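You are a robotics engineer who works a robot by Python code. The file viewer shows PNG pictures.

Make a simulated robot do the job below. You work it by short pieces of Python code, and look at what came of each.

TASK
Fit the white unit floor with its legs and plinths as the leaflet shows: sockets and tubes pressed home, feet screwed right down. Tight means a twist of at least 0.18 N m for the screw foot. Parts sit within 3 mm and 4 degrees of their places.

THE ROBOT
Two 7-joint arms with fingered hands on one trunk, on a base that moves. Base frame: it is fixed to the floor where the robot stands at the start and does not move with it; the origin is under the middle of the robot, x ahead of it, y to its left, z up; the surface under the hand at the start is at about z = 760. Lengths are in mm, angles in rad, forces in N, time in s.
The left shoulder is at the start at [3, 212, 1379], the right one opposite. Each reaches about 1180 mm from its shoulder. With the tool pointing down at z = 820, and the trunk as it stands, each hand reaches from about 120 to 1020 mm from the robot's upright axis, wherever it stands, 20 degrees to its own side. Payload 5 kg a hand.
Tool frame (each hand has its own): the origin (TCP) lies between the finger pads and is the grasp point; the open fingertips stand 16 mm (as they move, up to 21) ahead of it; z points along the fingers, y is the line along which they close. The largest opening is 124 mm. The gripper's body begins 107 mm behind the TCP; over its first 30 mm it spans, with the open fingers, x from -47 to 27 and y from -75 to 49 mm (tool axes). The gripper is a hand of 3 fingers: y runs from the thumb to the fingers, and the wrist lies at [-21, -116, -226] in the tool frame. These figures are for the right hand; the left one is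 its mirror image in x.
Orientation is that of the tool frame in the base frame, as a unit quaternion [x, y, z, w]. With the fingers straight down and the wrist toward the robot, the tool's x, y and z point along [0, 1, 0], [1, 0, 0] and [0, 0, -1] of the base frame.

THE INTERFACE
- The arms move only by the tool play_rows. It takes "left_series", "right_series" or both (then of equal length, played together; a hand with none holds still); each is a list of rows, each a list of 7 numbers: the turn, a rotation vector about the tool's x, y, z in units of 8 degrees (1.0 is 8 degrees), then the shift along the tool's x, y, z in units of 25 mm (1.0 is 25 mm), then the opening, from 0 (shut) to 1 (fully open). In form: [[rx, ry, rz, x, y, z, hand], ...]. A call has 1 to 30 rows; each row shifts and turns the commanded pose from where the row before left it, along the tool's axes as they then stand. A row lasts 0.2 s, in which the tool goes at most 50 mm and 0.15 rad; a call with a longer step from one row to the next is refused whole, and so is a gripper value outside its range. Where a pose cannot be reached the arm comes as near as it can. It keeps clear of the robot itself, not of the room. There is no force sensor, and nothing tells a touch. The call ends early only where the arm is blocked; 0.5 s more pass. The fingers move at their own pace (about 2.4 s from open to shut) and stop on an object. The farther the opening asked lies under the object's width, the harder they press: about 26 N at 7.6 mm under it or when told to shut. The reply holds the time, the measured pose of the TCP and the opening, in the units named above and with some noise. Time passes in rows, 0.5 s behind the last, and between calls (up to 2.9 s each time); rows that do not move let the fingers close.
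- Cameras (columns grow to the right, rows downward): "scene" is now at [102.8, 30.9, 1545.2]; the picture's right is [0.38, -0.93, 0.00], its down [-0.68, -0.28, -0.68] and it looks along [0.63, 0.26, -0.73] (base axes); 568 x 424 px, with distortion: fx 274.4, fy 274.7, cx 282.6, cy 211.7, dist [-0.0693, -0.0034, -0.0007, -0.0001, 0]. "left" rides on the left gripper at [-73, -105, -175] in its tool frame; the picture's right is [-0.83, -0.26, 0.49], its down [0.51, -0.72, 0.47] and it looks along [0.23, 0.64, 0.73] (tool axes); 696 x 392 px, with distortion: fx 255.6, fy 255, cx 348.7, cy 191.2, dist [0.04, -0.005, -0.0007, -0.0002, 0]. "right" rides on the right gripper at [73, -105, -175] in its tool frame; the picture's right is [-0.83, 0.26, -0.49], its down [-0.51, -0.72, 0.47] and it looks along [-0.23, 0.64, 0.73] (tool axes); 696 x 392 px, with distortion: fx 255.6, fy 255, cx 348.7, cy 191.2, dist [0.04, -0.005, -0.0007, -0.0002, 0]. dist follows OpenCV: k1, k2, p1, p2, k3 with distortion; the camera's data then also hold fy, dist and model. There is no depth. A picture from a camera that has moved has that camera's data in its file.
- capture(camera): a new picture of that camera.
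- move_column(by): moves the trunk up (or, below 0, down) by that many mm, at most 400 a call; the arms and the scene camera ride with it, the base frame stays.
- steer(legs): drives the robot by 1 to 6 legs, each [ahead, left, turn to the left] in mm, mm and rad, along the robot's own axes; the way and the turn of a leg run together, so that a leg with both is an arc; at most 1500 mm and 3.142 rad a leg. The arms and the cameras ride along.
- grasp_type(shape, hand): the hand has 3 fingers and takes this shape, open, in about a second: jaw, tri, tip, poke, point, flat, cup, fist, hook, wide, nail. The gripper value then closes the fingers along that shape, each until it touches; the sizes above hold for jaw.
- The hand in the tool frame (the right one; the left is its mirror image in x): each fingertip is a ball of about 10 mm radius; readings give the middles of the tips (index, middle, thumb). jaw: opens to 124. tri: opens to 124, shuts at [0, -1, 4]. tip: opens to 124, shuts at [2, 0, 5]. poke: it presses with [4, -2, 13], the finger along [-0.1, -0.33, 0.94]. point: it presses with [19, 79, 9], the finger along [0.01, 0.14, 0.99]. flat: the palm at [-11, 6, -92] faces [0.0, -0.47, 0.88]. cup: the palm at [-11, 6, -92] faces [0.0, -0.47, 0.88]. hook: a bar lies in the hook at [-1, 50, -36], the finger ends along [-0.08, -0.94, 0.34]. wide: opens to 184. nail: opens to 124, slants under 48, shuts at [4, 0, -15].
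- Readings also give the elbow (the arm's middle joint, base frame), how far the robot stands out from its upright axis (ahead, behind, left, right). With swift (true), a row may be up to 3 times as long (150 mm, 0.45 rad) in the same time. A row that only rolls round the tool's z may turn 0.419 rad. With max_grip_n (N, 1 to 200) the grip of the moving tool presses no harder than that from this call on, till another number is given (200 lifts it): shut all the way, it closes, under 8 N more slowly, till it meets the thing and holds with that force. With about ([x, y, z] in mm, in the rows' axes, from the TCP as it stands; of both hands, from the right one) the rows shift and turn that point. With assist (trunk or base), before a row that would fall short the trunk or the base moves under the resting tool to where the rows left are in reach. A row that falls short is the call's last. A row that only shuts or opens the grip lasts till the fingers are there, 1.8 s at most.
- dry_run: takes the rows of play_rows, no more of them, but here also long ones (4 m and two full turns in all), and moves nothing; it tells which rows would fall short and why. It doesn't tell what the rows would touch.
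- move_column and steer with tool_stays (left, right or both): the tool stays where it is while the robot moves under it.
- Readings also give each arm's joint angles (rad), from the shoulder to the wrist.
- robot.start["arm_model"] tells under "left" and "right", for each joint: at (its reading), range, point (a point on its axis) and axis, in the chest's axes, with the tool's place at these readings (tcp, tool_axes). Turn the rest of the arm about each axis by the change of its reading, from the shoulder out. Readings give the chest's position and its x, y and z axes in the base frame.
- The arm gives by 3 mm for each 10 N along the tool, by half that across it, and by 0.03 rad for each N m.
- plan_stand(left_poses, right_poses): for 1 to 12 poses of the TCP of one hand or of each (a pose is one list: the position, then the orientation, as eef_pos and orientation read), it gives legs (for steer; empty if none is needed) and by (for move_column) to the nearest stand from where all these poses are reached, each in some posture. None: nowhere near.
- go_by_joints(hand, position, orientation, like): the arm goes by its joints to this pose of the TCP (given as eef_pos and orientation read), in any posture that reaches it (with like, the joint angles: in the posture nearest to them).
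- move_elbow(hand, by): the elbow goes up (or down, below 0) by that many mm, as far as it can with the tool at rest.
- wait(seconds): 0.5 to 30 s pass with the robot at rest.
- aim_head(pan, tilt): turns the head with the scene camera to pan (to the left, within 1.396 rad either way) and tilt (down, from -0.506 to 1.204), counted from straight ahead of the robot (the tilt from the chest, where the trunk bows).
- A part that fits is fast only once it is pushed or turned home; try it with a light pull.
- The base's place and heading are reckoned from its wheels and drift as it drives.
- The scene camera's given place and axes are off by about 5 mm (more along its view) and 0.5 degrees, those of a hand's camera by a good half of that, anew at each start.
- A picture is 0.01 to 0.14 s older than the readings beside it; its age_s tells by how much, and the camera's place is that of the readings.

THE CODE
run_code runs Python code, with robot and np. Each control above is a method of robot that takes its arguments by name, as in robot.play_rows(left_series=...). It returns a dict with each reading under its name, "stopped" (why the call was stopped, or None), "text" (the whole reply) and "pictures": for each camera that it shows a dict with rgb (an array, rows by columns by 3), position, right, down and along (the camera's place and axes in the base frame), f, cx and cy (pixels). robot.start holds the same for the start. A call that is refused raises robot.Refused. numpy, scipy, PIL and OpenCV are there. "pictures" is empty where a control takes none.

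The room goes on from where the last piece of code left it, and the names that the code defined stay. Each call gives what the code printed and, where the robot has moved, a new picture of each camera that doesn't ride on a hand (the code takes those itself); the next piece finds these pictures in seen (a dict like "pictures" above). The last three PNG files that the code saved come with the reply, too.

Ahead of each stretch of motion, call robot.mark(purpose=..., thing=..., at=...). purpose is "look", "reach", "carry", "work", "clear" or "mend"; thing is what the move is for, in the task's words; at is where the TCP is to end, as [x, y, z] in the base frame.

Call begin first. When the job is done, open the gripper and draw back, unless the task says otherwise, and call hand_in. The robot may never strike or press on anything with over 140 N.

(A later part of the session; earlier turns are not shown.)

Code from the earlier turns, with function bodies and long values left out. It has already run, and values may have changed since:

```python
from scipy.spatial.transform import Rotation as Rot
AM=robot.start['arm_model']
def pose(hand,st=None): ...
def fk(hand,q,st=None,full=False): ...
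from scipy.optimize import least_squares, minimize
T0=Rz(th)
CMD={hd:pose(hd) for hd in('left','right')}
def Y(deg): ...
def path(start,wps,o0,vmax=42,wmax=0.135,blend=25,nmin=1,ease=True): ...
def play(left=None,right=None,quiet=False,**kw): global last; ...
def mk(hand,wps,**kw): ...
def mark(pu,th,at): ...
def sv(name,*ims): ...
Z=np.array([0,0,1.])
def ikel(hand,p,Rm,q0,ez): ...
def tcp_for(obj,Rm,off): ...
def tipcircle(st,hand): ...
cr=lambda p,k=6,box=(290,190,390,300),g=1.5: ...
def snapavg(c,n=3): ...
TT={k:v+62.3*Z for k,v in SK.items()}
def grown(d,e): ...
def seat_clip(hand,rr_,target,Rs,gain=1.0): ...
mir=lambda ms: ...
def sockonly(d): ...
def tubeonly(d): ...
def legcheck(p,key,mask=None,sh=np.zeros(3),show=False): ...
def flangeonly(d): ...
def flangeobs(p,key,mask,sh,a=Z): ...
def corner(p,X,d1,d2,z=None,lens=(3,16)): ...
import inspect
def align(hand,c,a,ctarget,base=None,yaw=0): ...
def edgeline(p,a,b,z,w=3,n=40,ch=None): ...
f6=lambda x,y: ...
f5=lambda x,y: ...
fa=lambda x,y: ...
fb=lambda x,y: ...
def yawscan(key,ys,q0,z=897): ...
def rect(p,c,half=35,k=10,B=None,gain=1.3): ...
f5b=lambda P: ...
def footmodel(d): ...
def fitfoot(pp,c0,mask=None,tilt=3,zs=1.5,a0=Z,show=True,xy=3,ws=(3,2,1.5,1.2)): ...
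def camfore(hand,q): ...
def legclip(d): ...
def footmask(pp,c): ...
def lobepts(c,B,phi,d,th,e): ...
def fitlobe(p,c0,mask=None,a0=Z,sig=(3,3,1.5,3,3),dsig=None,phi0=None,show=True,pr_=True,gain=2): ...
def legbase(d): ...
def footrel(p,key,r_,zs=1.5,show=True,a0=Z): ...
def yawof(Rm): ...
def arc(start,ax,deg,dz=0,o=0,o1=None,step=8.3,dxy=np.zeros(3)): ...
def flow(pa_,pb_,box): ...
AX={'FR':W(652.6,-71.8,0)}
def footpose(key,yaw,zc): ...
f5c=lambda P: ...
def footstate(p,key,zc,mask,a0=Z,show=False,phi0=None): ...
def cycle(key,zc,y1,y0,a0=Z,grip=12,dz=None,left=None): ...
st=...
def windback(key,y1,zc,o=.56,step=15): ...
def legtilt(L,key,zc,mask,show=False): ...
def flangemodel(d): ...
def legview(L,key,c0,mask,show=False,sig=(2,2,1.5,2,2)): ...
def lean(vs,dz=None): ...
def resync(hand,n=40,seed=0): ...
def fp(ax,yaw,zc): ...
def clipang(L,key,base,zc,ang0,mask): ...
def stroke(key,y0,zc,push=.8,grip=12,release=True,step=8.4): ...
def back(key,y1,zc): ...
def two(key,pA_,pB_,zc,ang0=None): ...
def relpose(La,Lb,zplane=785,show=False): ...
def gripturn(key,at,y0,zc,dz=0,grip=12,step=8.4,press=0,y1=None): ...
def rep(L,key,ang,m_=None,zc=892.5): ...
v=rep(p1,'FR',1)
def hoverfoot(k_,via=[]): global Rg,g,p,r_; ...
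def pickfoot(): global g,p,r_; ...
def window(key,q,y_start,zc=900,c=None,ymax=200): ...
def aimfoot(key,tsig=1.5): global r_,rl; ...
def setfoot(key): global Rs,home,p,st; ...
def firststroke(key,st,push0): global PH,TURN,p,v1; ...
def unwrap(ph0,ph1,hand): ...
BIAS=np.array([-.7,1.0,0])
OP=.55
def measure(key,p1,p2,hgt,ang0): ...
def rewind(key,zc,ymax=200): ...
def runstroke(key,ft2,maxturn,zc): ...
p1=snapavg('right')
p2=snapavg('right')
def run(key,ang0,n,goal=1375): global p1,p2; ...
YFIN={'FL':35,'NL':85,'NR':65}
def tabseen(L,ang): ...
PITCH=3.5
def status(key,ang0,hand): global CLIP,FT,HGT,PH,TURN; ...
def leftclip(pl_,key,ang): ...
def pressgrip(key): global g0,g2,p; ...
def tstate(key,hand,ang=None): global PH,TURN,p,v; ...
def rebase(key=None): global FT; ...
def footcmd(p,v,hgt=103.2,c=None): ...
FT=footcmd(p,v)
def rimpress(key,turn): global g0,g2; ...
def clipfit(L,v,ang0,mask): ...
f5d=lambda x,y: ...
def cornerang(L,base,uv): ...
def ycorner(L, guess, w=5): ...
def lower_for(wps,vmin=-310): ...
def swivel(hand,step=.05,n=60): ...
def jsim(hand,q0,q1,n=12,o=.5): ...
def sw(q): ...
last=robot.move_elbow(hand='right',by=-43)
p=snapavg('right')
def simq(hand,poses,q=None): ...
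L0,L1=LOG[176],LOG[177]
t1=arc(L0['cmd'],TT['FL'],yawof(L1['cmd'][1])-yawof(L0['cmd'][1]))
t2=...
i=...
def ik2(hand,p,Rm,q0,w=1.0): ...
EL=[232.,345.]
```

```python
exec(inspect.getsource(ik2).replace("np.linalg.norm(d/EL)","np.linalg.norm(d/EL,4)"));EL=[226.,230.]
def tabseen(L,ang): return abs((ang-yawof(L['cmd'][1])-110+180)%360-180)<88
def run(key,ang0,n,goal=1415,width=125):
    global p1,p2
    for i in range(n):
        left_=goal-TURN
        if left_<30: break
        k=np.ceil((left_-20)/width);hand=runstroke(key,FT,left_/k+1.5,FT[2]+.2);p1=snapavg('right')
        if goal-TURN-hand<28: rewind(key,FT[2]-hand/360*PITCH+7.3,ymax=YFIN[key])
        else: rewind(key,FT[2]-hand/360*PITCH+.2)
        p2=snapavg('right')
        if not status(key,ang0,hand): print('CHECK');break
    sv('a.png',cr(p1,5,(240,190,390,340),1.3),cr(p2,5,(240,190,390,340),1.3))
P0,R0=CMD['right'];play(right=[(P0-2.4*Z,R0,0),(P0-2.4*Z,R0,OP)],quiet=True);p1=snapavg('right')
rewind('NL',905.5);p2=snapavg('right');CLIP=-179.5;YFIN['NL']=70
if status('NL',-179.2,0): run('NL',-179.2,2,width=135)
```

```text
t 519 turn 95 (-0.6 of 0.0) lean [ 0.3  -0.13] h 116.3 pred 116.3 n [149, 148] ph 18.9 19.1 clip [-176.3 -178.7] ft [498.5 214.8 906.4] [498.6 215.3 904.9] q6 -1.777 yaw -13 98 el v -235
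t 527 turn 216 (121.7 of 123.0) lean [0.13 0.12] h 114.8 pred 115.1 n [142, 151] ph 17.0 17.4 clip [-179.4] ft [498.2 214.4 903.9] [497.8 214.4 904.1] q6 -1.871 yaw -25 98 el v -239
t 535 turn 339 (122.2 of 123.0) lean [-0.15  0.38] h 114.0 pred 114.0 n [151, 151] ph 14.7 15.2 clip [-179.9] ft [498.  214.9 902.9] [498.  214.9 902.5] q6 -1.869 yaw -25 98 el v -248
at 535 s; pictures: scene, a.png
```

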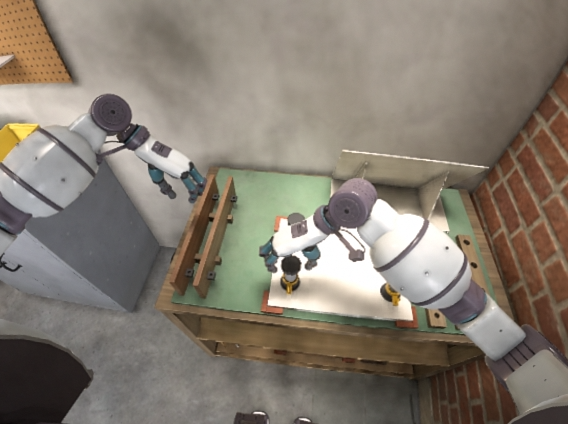

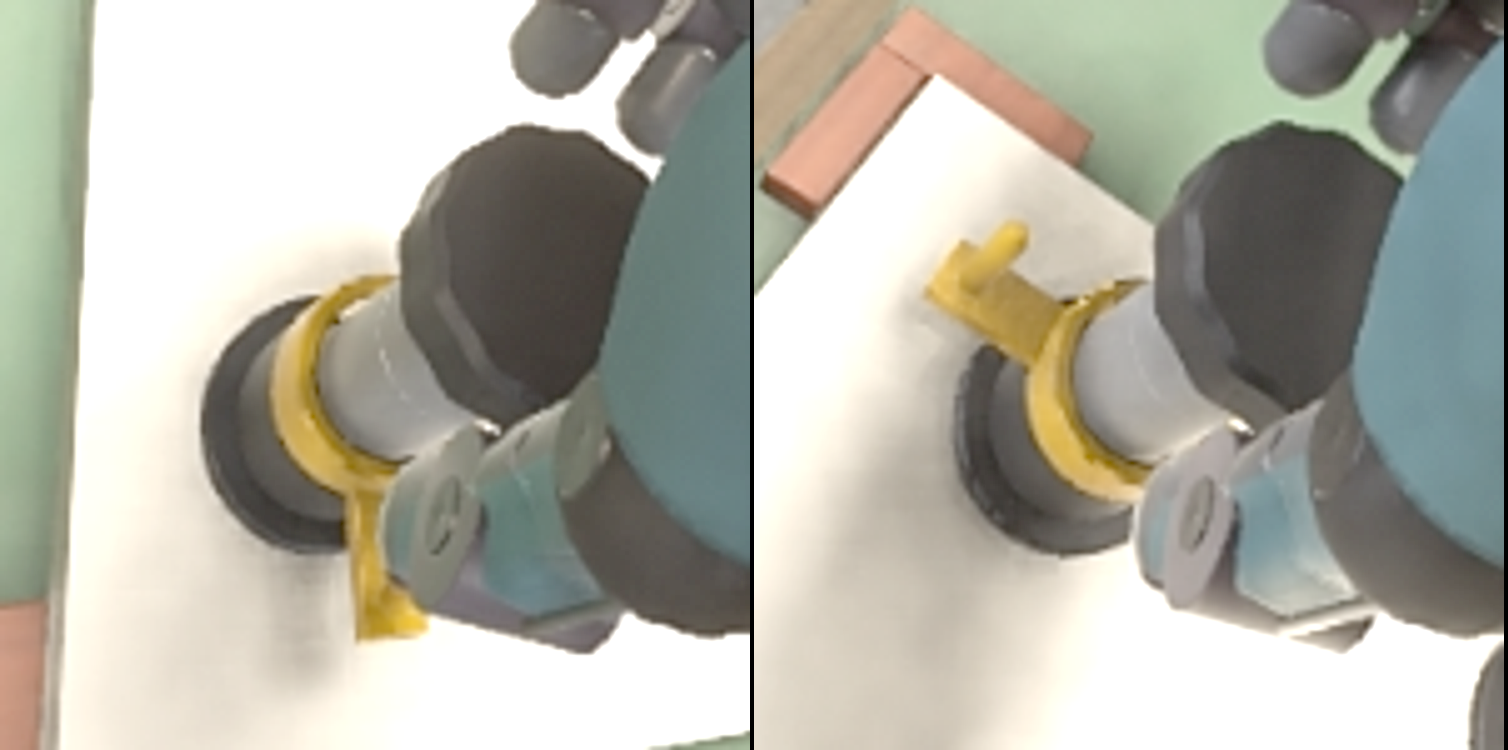

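```python
run('NL',-179.2,5,width=122)
```

```text
t 543 turn 459 (120.1 of 121.1) lean [-0.06 -0.4 ] h 112.7 pred 112.8 n [153, 154] ph 15.4 15.2 clip [179.] ft [498.4 214.2 901.5] [498.  214.5 900.7] q6 -1.857 yaw -23 100 el v -246
t 551 turn 579 (120.3 of 121.0) lean [ 0.23 -0.07] h 111.4 pred 111.6 n [152, 152] ph 15.4 14.9 clip [177.9] ft [498.6 214.4 899.9] [498.8 215.2 900.2] q6 -1.848 yaw -21 99 el v -252
t 559 turn 699 (120.2 of 120.9) lean [-0.08 -0.07] h 110.4 pred 110.5 n [153, 152] ph 14.3 14.8 clip [177.8] ft [498.8 213.9 898.7] [498.1 214.  899.1] q6 -1.861 yaw -22 101 el v -249
t 567 turn 818 (118.9 of 120.8) lean [-0.   -0.14] h 109.2 pred 109.3 n [150, 151] ph 16.3 15.9 clip [179.4 176.8] ft [498.9 213.7 898.2] [498.8 214.9 898.5] q6 -1.852 yaw -20 100 el v -256
t 575 turn 937 (119.4 of 120.9) lean [-0.13 -0.3 ] h 108.1 pred 108.1 n [153, 150] ph 16.5 16.5 clip [176.3] ft [499.  214.2 898. ] [498.7 213.7 896.5] q6 -1.855 yaw -21 102 el v -258
at 575 s; pictures: scene, a.png
```

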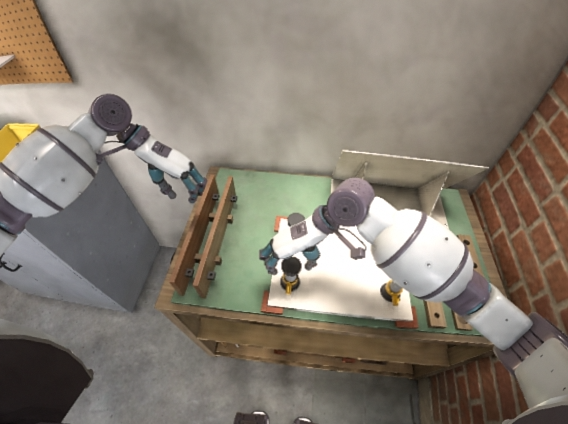

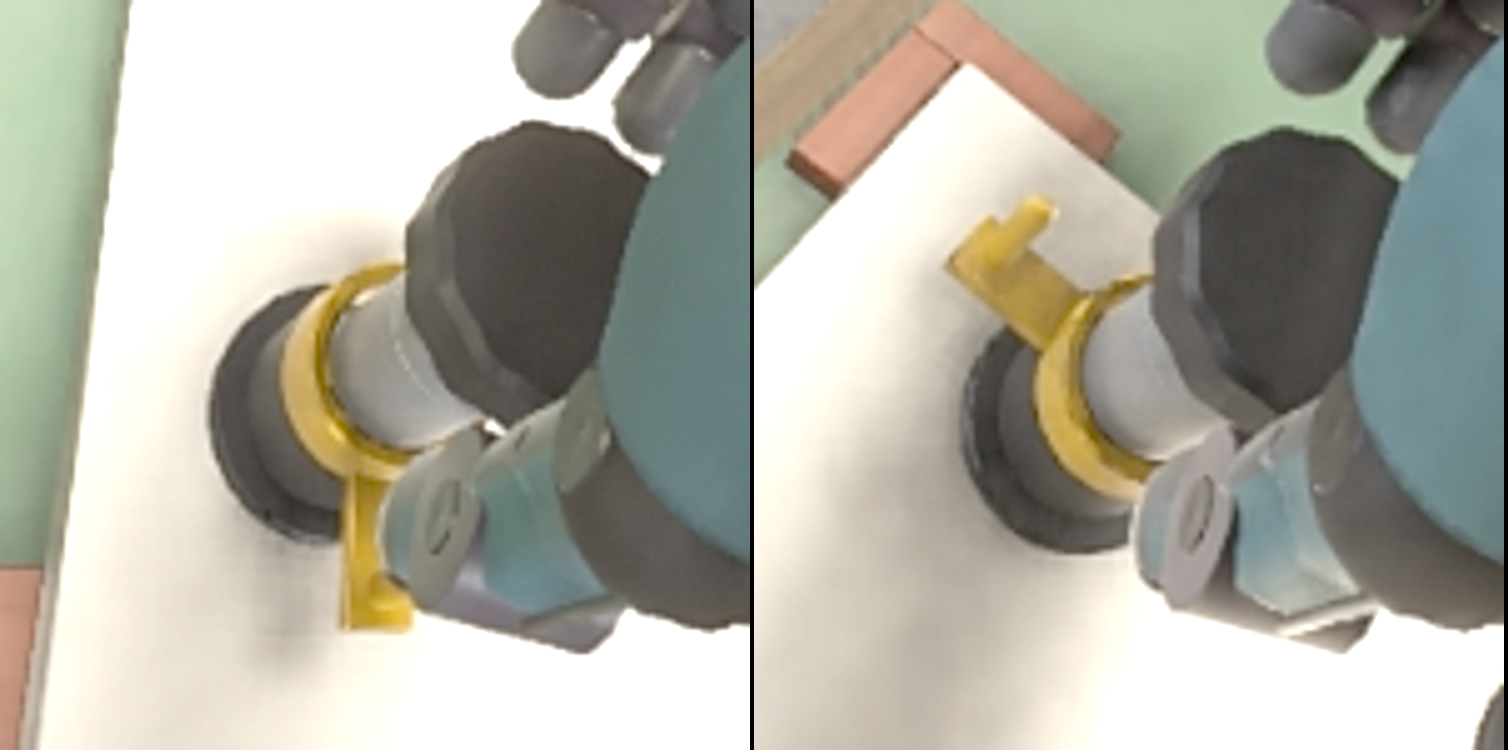

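```python
run('NL',-179.2,4,width=122);rebase('NL')
```

```text
t 583 turn 1056 (119.0 of 120.9) lean [-0.36 -0.11] h 106.6 pred 107.0 n [153, 154] ph 17.4 17.5 clip [179.  175.9] ft [498.5 215.  896.7] [498.6 214.1 897.3] q6 -1.845 yaw -19 101 el v -263
t 591 turn 1177 (120.6 of 121.0) lean [-0.25 -0.49] h 105.9 pred 105.8 n [151, 150] ph 16.7 16.8 clip [178.  175.4] ft [499.1 214.1 895.9] [498.7 214.1 895.1] q6 -1.866 yaw -20 103 el v -261
t 599 turn 1296 (119.3 of 120.5) lean [-0.04 -0.03] h 104.5 pred 104.6 n [148, 145] ph 18.0 17.5 clip [177.4 173.3] ft [499.1 214.8 895. ] [500.  214.6 894.3] q6 -1.843 yaw -17 103 el v -264
t 607 turn 1415 (118.3 of 120.2) lean [-0.35 -0.56] h 103.9 pred 103.5 n [147, 149] ph 19.2 19.2 clip [177.  174.3] ft [499.3 214.4 893.6] [500.1 214.4 892.6] q6 -1.845 yaw -17 64 el v -261
right 25 shift [-0.75 -0.07 -0.88] rot [-0.13  0.05 -0.29] res [0.16 0.09 0.22] per tip 0.78
at 607 s; pictures: scene, a.png
```

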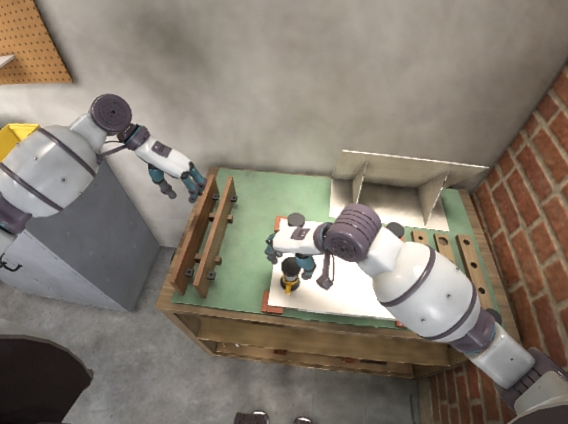

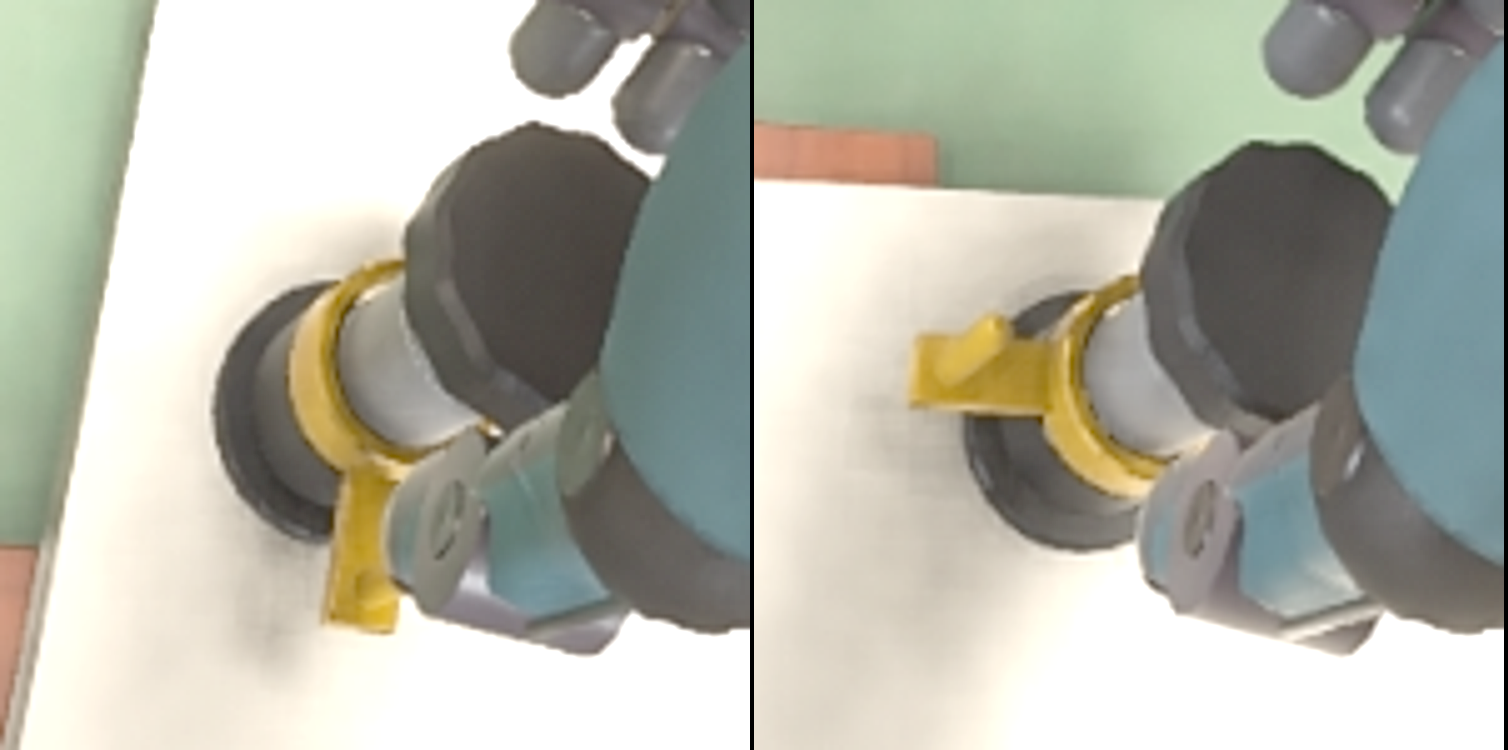

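```python
tstate('NL',0,174.5);FT=footcmd(p,v,103.5);print(FT@T0)
rimpress('NL',39);tstate('NL',39,172)
```

```text
turn 1414.7 (0.0 of 0.0) press -0.3 give -0.18 n 152 at 103.2 [  0.55  -0.33 103.2 ] h 103.8 ct [-6.22  0.69  7.93] thumb x 0.5 yaw 64 clip 174.3 pin [-40.04   4.08]
[500.07 214.47 891.3 ]
turn 1450.1 (35.4 of 39.0) press 8.7 give 0.44 n 82 at 103.2 [  0.39  -0.35 103.2 ] h 104.3 ct [-7.12 -3.28 -4.83] thumb x -5.3 yaw 25 clip 164.7 pin [-38.25   9.83]
at 612 s; pictures: scene, a.png
```

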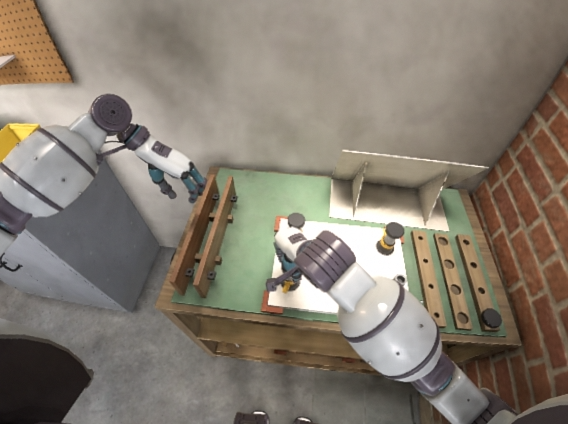

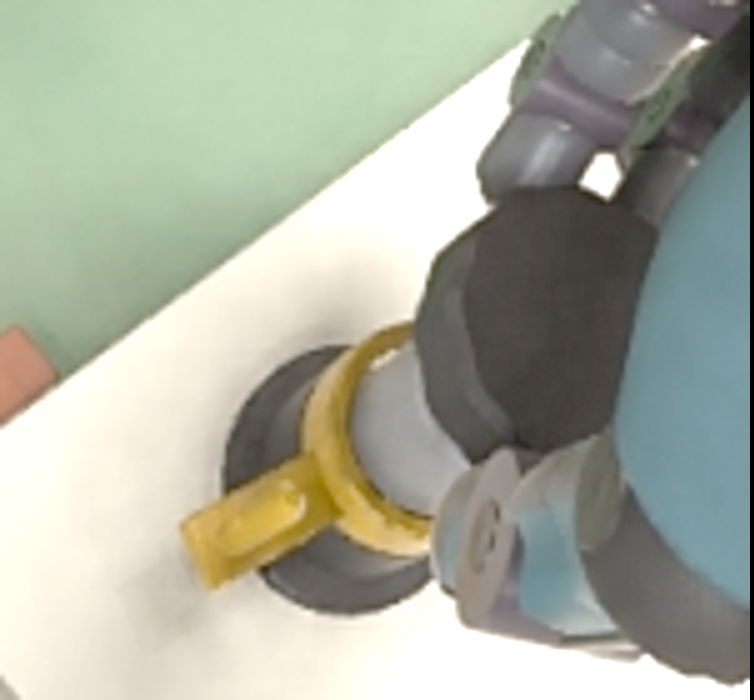

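```python
pT=p;vT=v;P0,R0=CMD['right'];g3=(P0+8*Z+R0@np.array([1.0,0,0]),R0)
play(right=path((P0,R0),[(*g3,0)],0,vmax=4.4,ease=False),quiet=True);tstate('NL',1,162)
relpose(p,pT);print(last['right_fingertips'],pT['st']['right_fingertips'])
sv('b.png',cr(p,2,(0,0,696,392),1.0))
```

```text
turn 1452.0 (1.9 of 1.0) press 2.2 give 0.44 n 84 at 103.2 [  0.63  -0.52 103.2 ] h 104.3 ct [-6.59 -3.34 -4.35] thumb x -3.9 yaw 25 clip 163.6 pin [-38.13  10.84]
244 243 turn [ 0.14 -0.05  0.12] shift [-0.14  0.8  -0.63] sd [0.01 0.05] n 238 med 0.45
[[9.9, 23.7, 4.2], [-16.2, 28.1, 4.6], [-3.9, -37.3, 3.2]] [[9.9, 23.7, 4.2], [-16.2, 28.1, 4.6], [-5.3, -36.6, 3.0]]
at 613 s; pictures: scene, a.png, b.png
```

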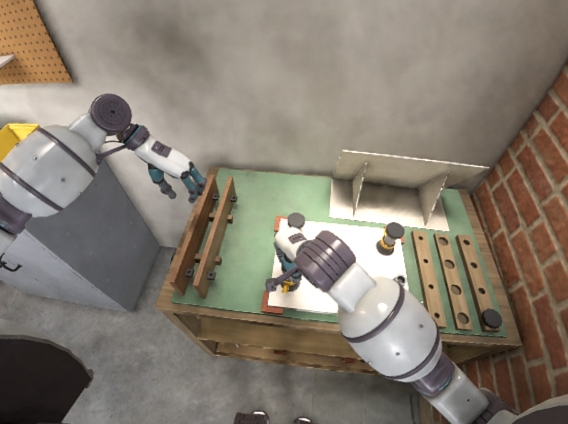

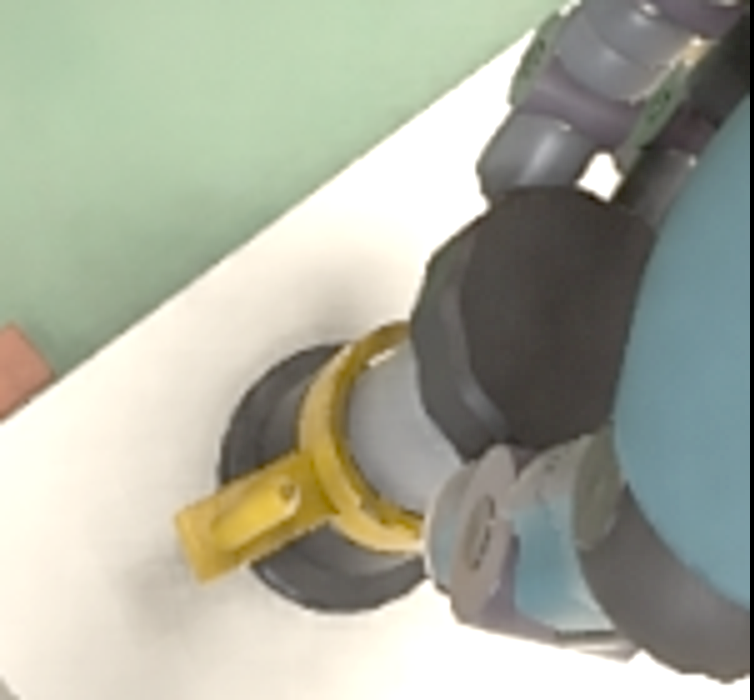

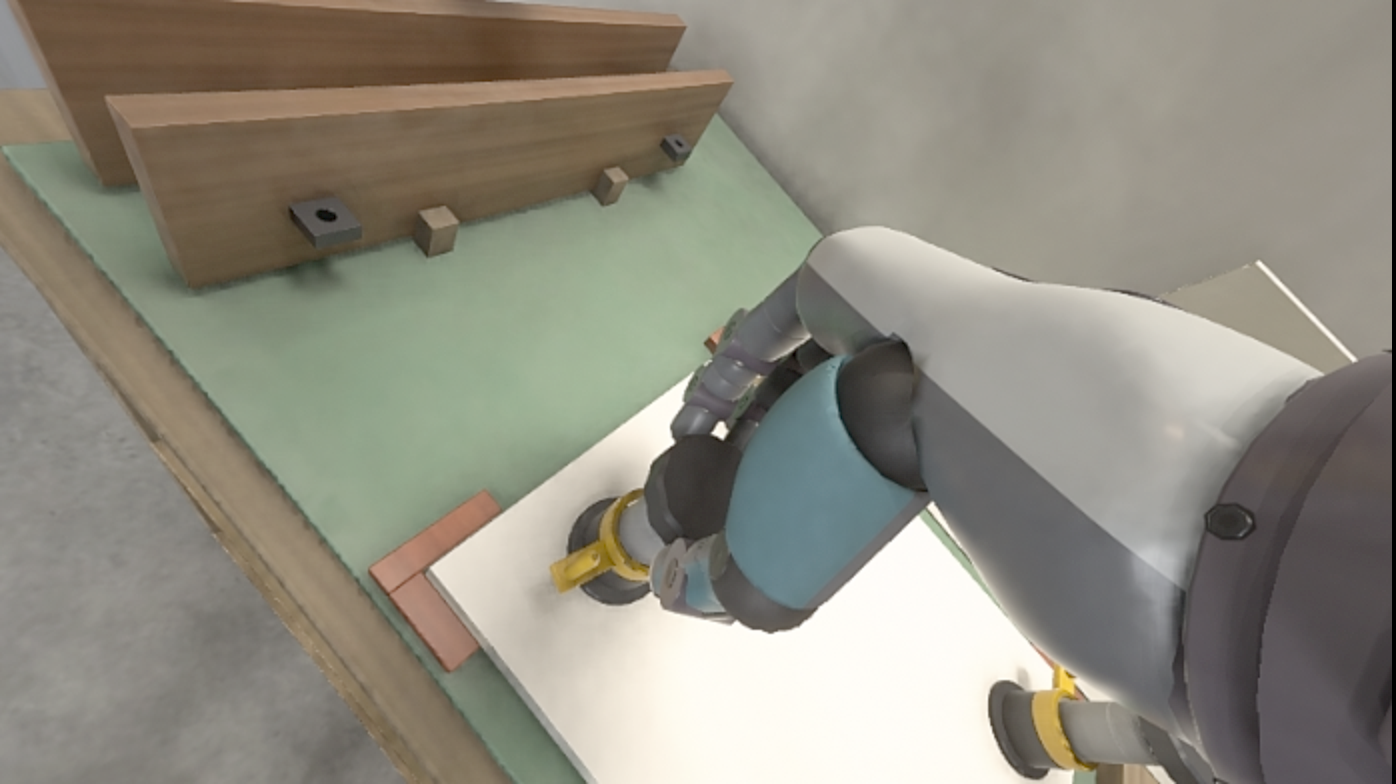

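```python
P0,R0=CMD['right'];mark("mend","screw foot",P0+13*Z)
ftc=footcmd(p,v);Rm=Y(40);gt=(tcp_for(np.r_[ftc[:2],892.0+8.8],Rm,[-4.6,-2.5,0]),Rm)
play(right=[(P0+1.5*Z,R0,0),(P0+1.5*Z,R0,OP)]+path((P0+1.5*Z,R0),[(*gt,OP)],OP,wmax=.13,ease=False),quiet=True)
tstate('NL',0,163);FT=footcmd(p,v);print(FT@T0)
exec(inspect.getsource(rimpress).replace("def rimpress(key,turn)","def rimpress(key,turn,zg=8.8,dn=20)").replace("-2.5,7.3]","-2.5,zg]").replace("19.5*Z","dn*Z"))
rimpress('NL',20);tstate('NL',20,162);print(last['right_fingertips'],last['right_width'])
```

```text
turn 1452.1 (0.2 of 0.0) press -1.1 give 0.12 n 140 at 103.2 [  0.16  -0.47 103.2 ] h 102.4 ct [-5.6  -1.56  9.27] thumb x 0.3 yaw 40 clip 163.3 pin [-37.91  11.37]
[498.45 213.22 892.37]
turn 1467.9 (15.8 of 20.0) press 5.8 give 0.37 n 89 at 103.2 [  0.83  -1.21 103.2 ] h 103.4 ct [-7.7  -0.72 -6.05] thumb x -1.0 yaw 20 clip 146.7 pin [-32.82  20.99]
[[8.7, 28.4, 5.3], [-16.4, 30.4, 4.9], [-1.0, -35.6, 3.7]] 41.8
at 619 s; pictures: scene, a.png
```

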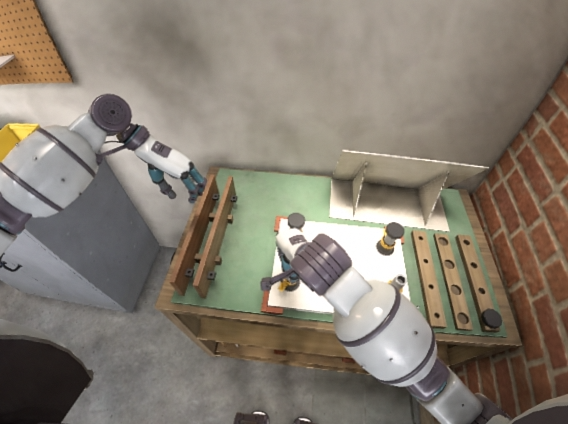

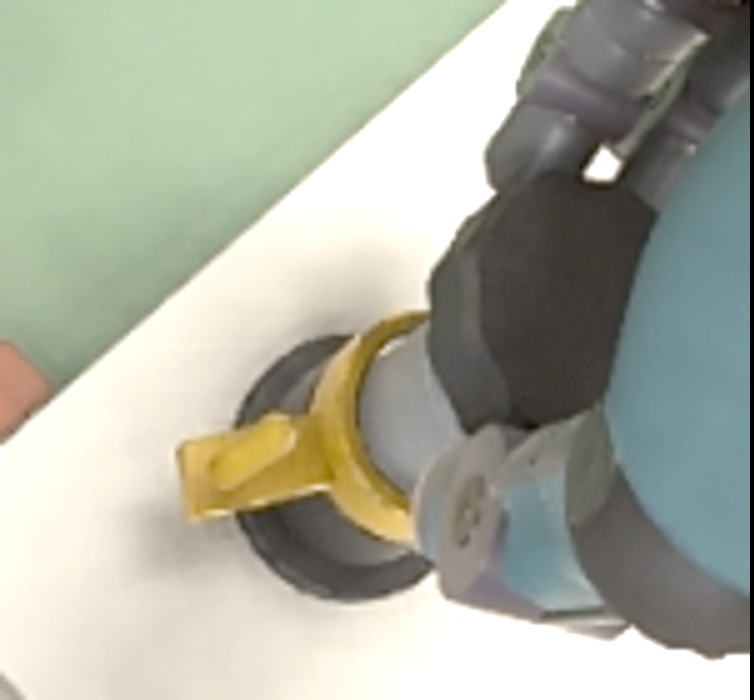

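```python
P0,R0=CMD['right'];ftc=footcmd(p,v);ftc=np.r_[(ftc-(v['o']+v['dir']*(103.2-v['o'][2])/v['dir'][2])*.7)[:2],892.3];print(ftc@T0)
OT=.13;TOP=np.array([-3.8,1.2,0]);Rm=Y(48)
def toppose(c,yaw,dz): Rm=Y(yaw);return tcp_for(c+dz*Z,Rm,TOP),Rm
up=toppose(ftc,48,25)
pa=[(P0+5.5*Z,R0,0),(P0+5.5*Z,R0,OP)]+path((P0+5.5*Z,R0),[(*up,OP)],OP,wmax=.13,ease=False)+[(*up,OT)]
play(right=pa,quiet=True)
p=snapavg('right');print(last['right_fingertips'],tipcircle(last,'right'),last['right_width'])
sv('a.png',cr(p,5,(240,180,390,320),1.3))
```

```text
[499.45 212.4  892.3 ]
[[8.0, 18.0, 5.3], [-15.5, 17.1, 4.9], [-0.4, -19.7, 3.8]] (array([-3.1 ,  0.69]), np.float64(20.566901946438154)) 15.3
at 624 s; pictures: scene, a.png
```

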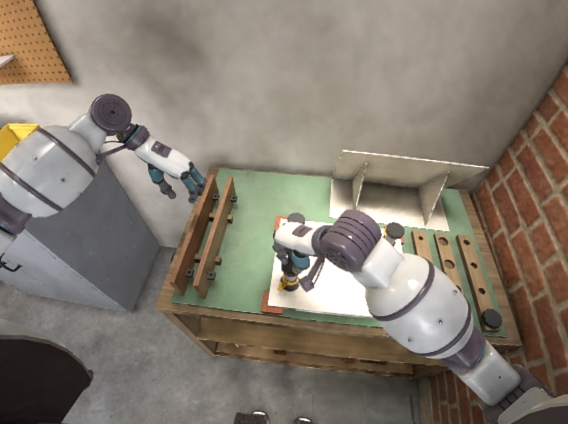

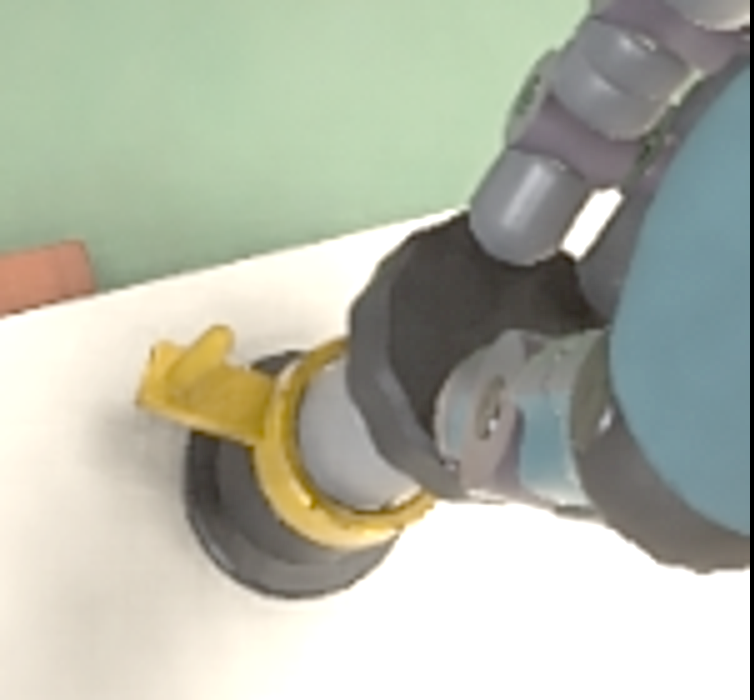

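```python
mT2=[f5b([(430,430),(440,370),(500,325),(570,335),(575,270),(520,272),(465,240),(470,180),(560,0),(800,0),(800,750),(600,520),(460,505)]).astype(np.float32)]
exec(inspect.getsource(tstate).replace("m_=mO if last['right_width']>55 else mF","m_=mO if last['right_width']>55 else mF if last['right_width']>30 else mT2"))
tstate('NL',0,146);FT=footcmd(p,v);print(FT@T0)
TOP=np.array([-3.1,0.7,0]);g0=toppose(FT,48,18.5);g2=toppose(FT,48,0.5);AX['NL']=np.r_[FT[:2],0]
mark("work","screw foot",g2[0])
play(right=path(CMD['right'],[(*g0,OT),(*g2,OT)],OT,vmax=4,blend=1,ease=False),quiet=True);tstate('NL',0,146);print(last['right_fingertips'],last['right_width'])
```

```text
turn 1470.6 (2.7 of 0.0) press 0.1 give -0.30 n 116 at 103.2 [  0.32  -1.09 103.2 ] h 102.6 ct [-4.9   3.63 26.22] thumb x -0.4 yaw 48 clip 144.8 pin [-33.19  23.85]
[500.29 213.1  891.73]
turn 1470.4 (-0.3 of 0.0) press 18.6 give -0.30 n 111 at 103.2 [ -0.98  -0.33 103.2 ] h 101.6 ct [-3.57  1.51 19.52] thumb x -0.4 yaw 48 clip 146.2 pin [-33.63  23.55]
[[8.0, 18.0, 5.3], [-15.7, 17.1, 4.8], [-0.4, -19.7, 3.8]] 16.9
at 625 s; pictures: scene, a.png
```

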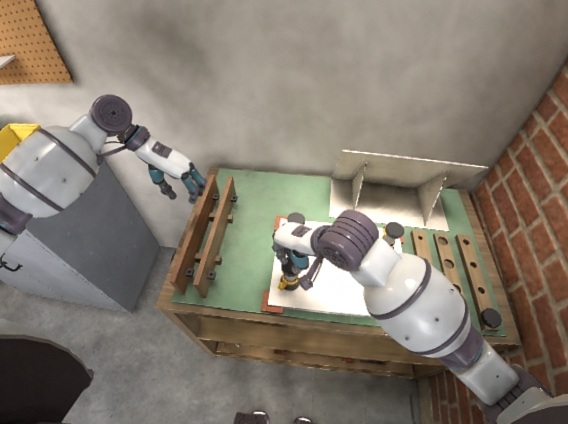

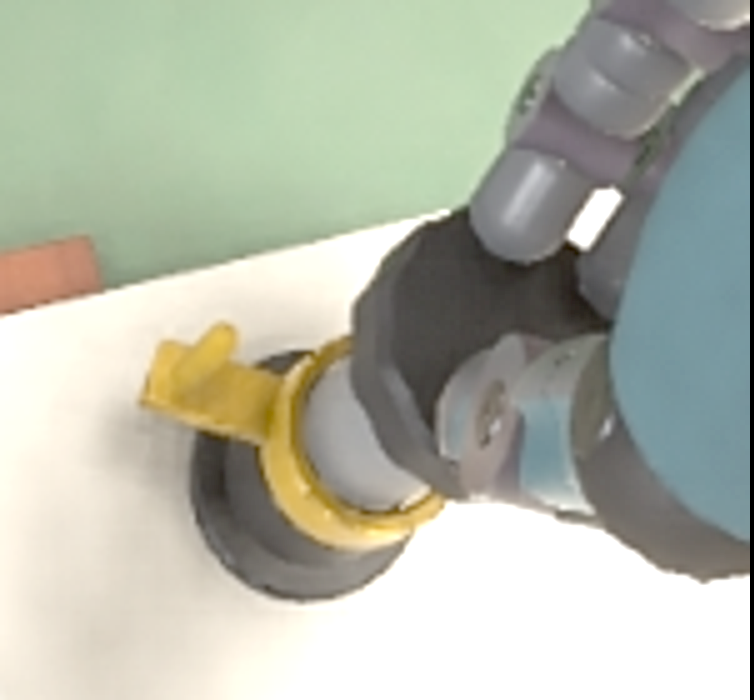

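```python
play(right=arc(CMD['right'],AX['NL'],-26,0,step=6),quiet=True);tstate('NL',26,140);print(last['right_fingertips'],last['right_width'])
```

```text
turn 1501.8 (31.5 of 26.0) press 17.6 give 0.38 n 82 at 103.2 [  0.2  -0.1 103.2] h 104.2 ct [-3.23  0.62 15.36] thumb x -7.0 yaw 22 clip 145.6 pin [-33.15  23.01]
[[9.2, 6.3, 2.6], [-15.3, 5.4, 3.0], [-7.0, -20.2, 5.0]] 0.6
at 627 s; pictures: scene, a.png
```

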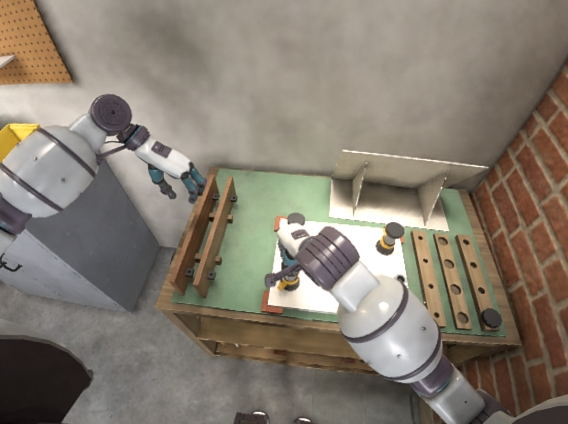

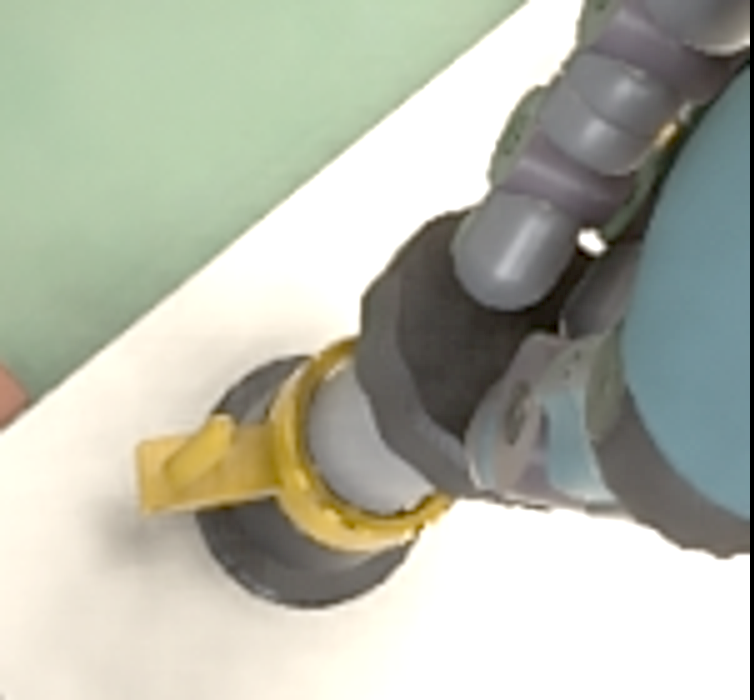

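```python
TURN-=30;pT=p;P0,R0=CMD['right']
mark("work","clip",P0+2*Z)
play(right=path((P0,R0),[(P0+22*Z,R0,OT)],OT,vmax=5.5,ease=False)+[(P0+22*Z,R0,OP)],quiet=True)
tstate('NL',0,146);relpose(p,pT);FT=footcmd(p,v);print(FT@T0)
rel0=(v['phw']-v['clip'][2])%30;print('foot against clip',rel0)
```

```text
turn 1470.8 (-1.0 of 0.0) press 0.5 give 0.22 n 153 at 103.2 [  0.43  -0.03 103.2 ] h 103.1 ct [-2.18  2.39 23.3 ] thumb x -0.5 yaw 22 clip 145.5 pin [-32.75  23.14]
251 250 turn [ 0.17 -0.08  0.16] shift [-0.39  2.63 -3.2 ] sd [0.01 0.09] n 245 med 0.93
[500.28 214.87 890.98]
foot against clip 27.512852092474546
at 630 s; pictures: scene, a.png
```

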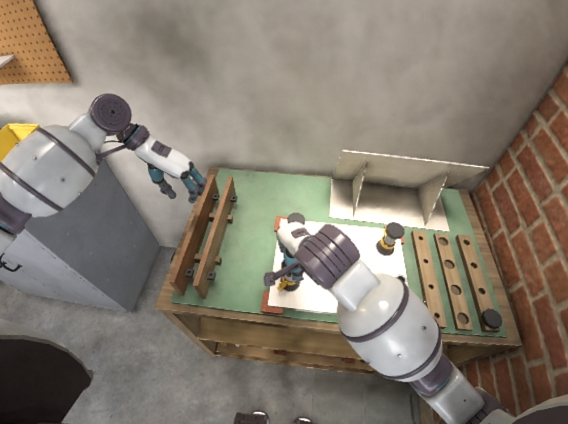

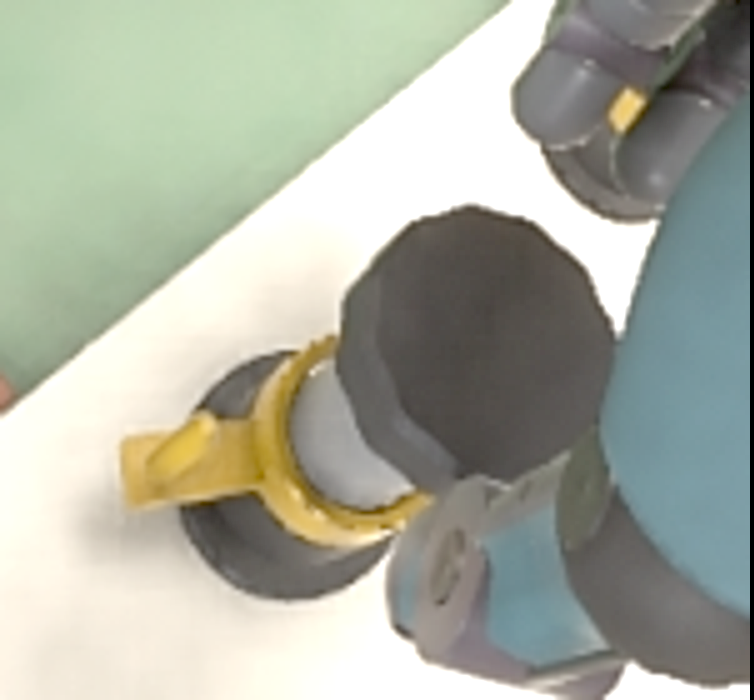

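```python
Rm=Y(22);off=np.array([-4.9,-2.6,6.5]);FT[2]=891.6
g0=(tcp_for(FT,Rm,off),Rm);g2=(g0[0]-17*Z,Rm);AX['NL']=np.r_[FT[:2],0]
mark("work","screw foot",g2[0])
play(right=mk('right',[(*g0,OP)],vmax=9,ease=False)+[(*g0,0)],max_grip_n=200,quiet=True)
tstate('NL',0,146);print(last['right_fingertips'],last['right_width'])
play(right=path(g0,[(*g2,0)],0,vmax=3,ease=False),quiet=True)
tstate('NL',0,146);print(last['right_fingertips'],last['right_width'])
```

```text
turn 1470.5 (-0.3 of 0.0) press -1.1 give 0.22 n 89 at 103.2 [ -0.49  -1.12 103.2 ] h 102.7 ct [-6.49 -3.16  5.69] thumb x -0.3 yaw 22 clip 144.6 pin [-32.27  22.48]
[[8.9, 26.0, 4.6], [-15.6, 27.4, 5.4], [-0.3, -36.7, 3.3]] 40.7
turn 1470.8 (0.3 of 0.0) press 13.3 give 0.22 n 86 at 103.2 [ -0.01  -0.45 103.2 ] h 103.2 ct [-7.15 -3.03  3.89] thumb x -0.3 yaw 22 clip 144.4 pin [-32.21  22.91]
[[8.7, 25.3, 3.7], [-15.8, 27.4, 3.9], [-0.3, -36.7, 3.3]] 41.7
at 635 s; pictures: scene, a.png
```

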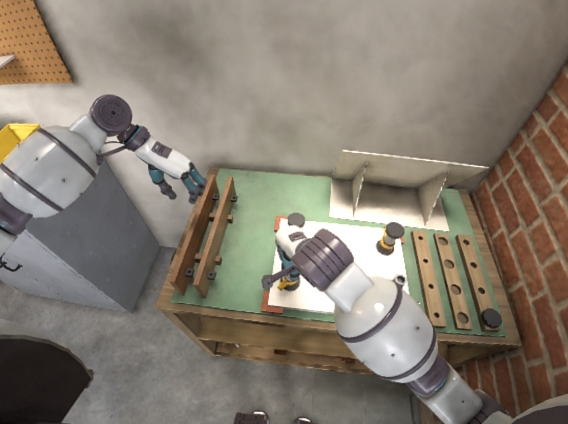

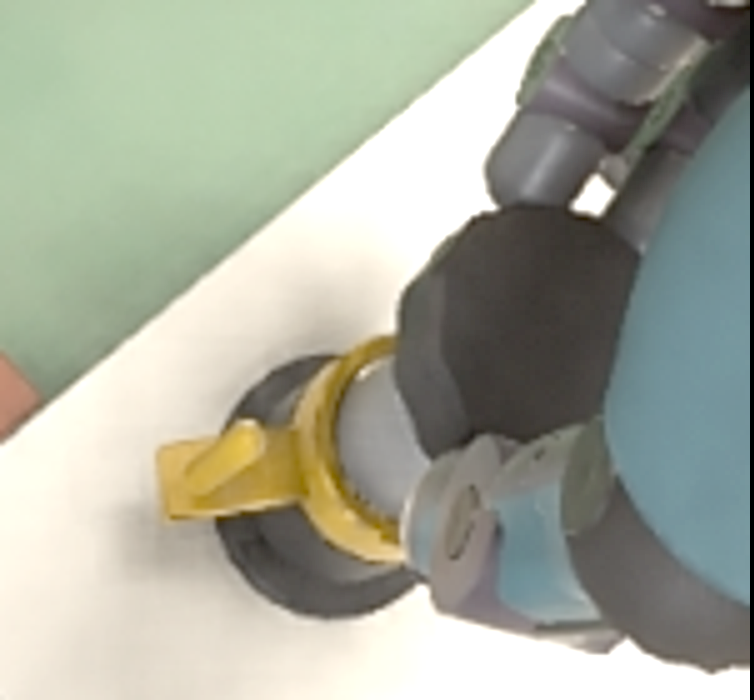

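```python
play(right=arc(CMD['right'],AX['NL'],-16,-.3,step=5),quiet=True);tstate('NL',16,141);print(last['right_fingertips'],last['right_width'],'foot against clip',(v['phw']-v['clip'][2])%30)
```

```text
turn 1479.4 (8.6 of 16.0) press 13.2 give 0.56 n 99 at 103.2 [  0.02  -0.84 103.2 ] h 104.1 ct [-8.85 -3.7   1.64] thumb x -4.6 yaw 6 clip 142.2 pin [-31.32  23.41]
[[8.4, 24.2, 4.1], [-16.1, 28.7, 3.6], [-4.6, -37.9, 2.7]] 42.3 foot against clip 22.179367140398085
at 636 s; pictures: scene, a.png
```

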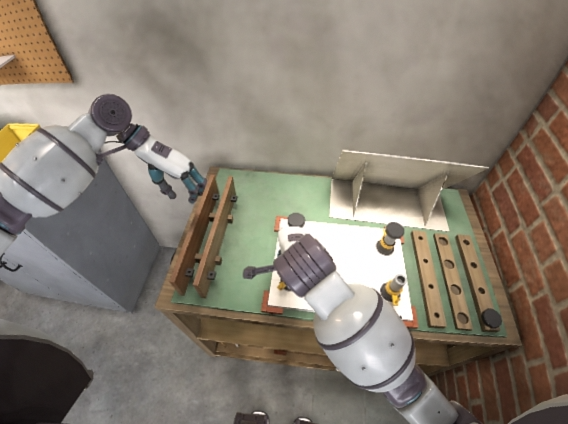

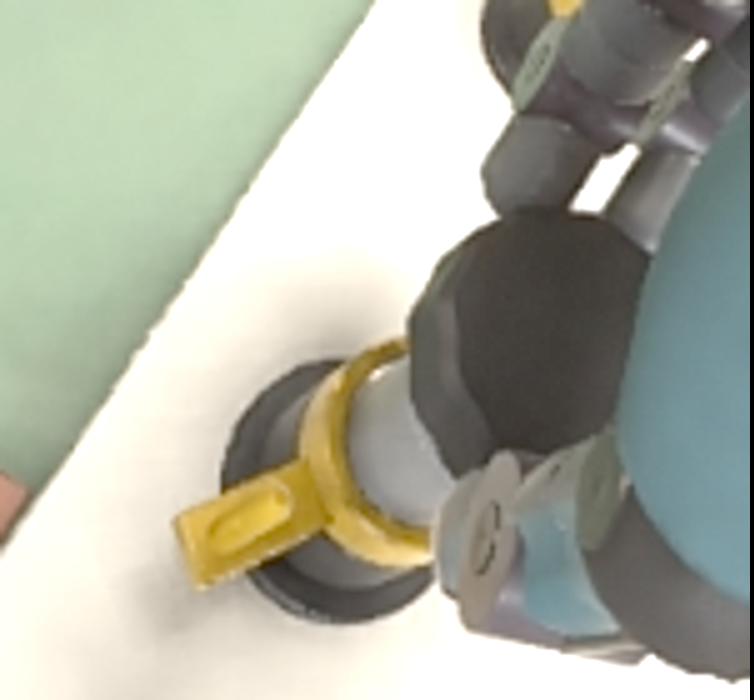

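```python
play(right=arc(CMD['right'],AX['NL'],-10,-1.8,step=4),quiet=True);tstate('NL',10,138);print(last['right_fingertips'],last['right_width'],'foot against clip',(v['phw']-v['clip'][2])%30)
```

```text
turn 1487.8 (8.4 of 10.0) press 14.1 give 0.65 n 91 at 103.2 [ -0.25  -0.69 103.2 ] h 103.1 ct [-8.71 -3.52  1.15] thumb x -5.8 yaw -4 clip 133.9 pin [-27.82  27.62]
[[9.5, 23.4, 4.3], [-16.1, 28.7, 3.6], [-5.8, -36.9, 3.0]] 42.3 foot against clip 22.082393962525927
at 637 s; pictures: scene, a.png
```

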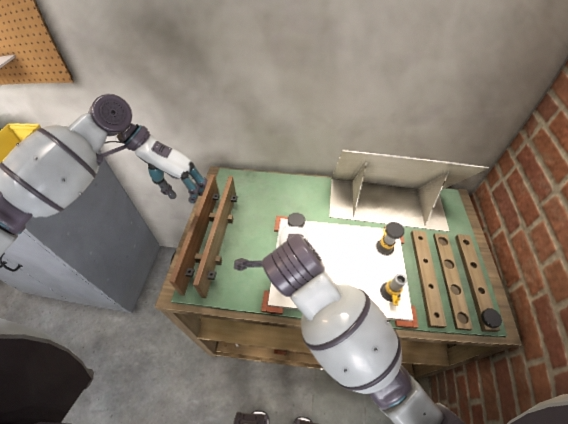

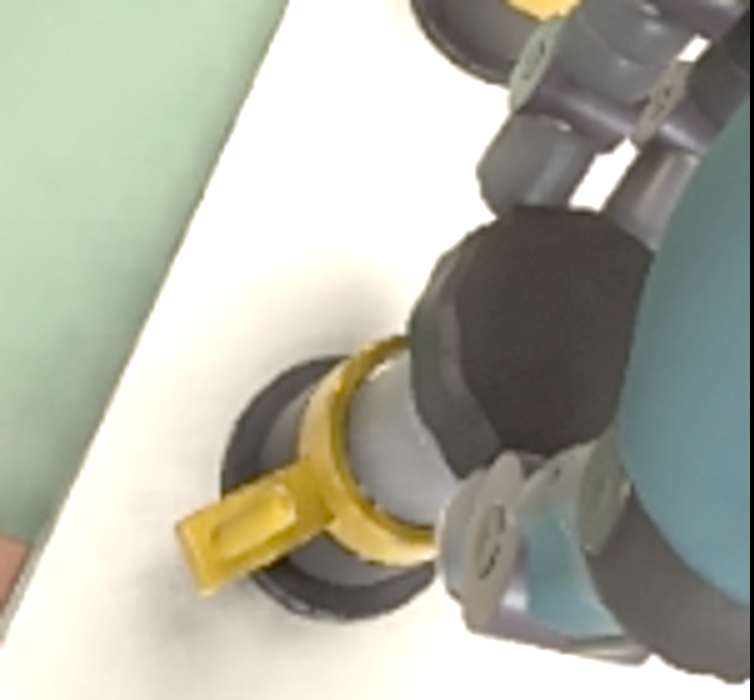

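```python
def backspin(key,ang_now,target,short=4):
    P0,R0=CMD['right'];pr_=(pose('right')[0]-P0)[2];g3=(P0+(pr_-1.5)*Z+R0@np.array([1.6,0,0]),R0);axn=g3[0]+R0@(v['ct']-BIAS+[1.0,0,0])
    d=(target-ang_now)%360+6.5-short
    mark("work","clip",g3[0])
    play(right=path((P0,R0),[(*g3,0)],0,vmax=4.4,ease=False)+arc(g3,axn,d,0,step=6.5),quiet=True);tstate(key,-d+6,target-short)
    print('foot against clip',(v['phw']-v['clip'][2])%30)
backspin('NL',133.9,180.8)
```

```text
turn 1443.8 (-44.0 of -43.4) press 3.8 give -0.23 n 99 at 103.2 [  0.52  -0.79 103.2 ] h 103.6 ct [-8.22 -3.36  2.31] thumb x -2.9 yaw 45 clip 177.1 pin [-39.96   1.78]
foot against clip 22.93485873491116
at 640 s; pictures: scene, a.png
```

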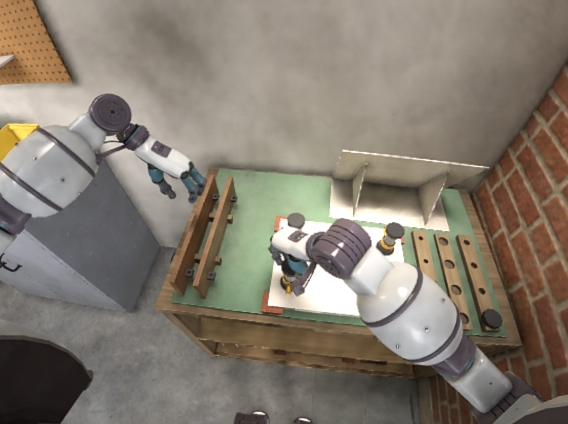

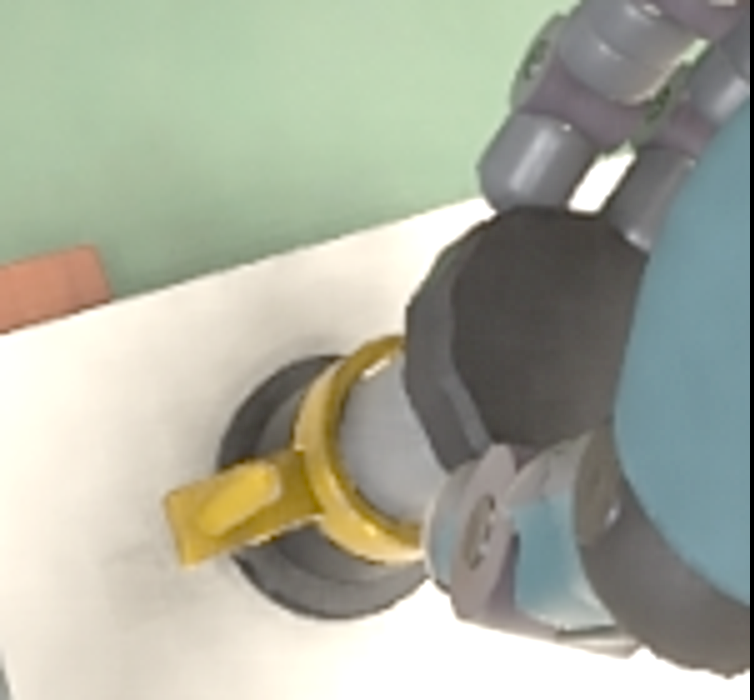

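```python
def finish(key,d,target):
    global p
    P0,R0=CMD['right'];axn=P0+R0@(v['ct']-BIAS);ln=(v['o']+v['dir']*(103.2-v['o'][2])/v['dir'][2])*[1,1,0]
    pa=arc((P0,R0),axn,d,0,step=5,dxy=-ln*.8);g4=pa[-1][:2]
    pa+=[(g4[0]-x*Z,g4[1],0) for x in(3.5,6.5,6.5,2,-2.5)]
    play(right=pa,quiet=True);mark("clear","screw foot",g4[0]+42*Z)
    play(right=[(*CMD['right'],.56)]+path(CMD['right'],[(g4[0]+42*Z,g4[1],.56)],.56,vmax=22),quiet=True);tstate(key,-d-2,target)
    print('foot against clip',(v['phw']-v['clip'][2])%30)
finish('NL',1.6,180.8)
```

```text
turn 1439.1 (-4.7 of -3.6) press 1.4 give -0.02 n 155 at 103.2 [  0.48  -0.52 103.2 ] h 102.8 ct [-10.09  -2.49  43.17] thumb x -0.5 yaw 47 clip -176.6 pin [-40.33  -1.88]
foot against clip 21.338524929385784
at 644 s; pictures: scene, a.png
```

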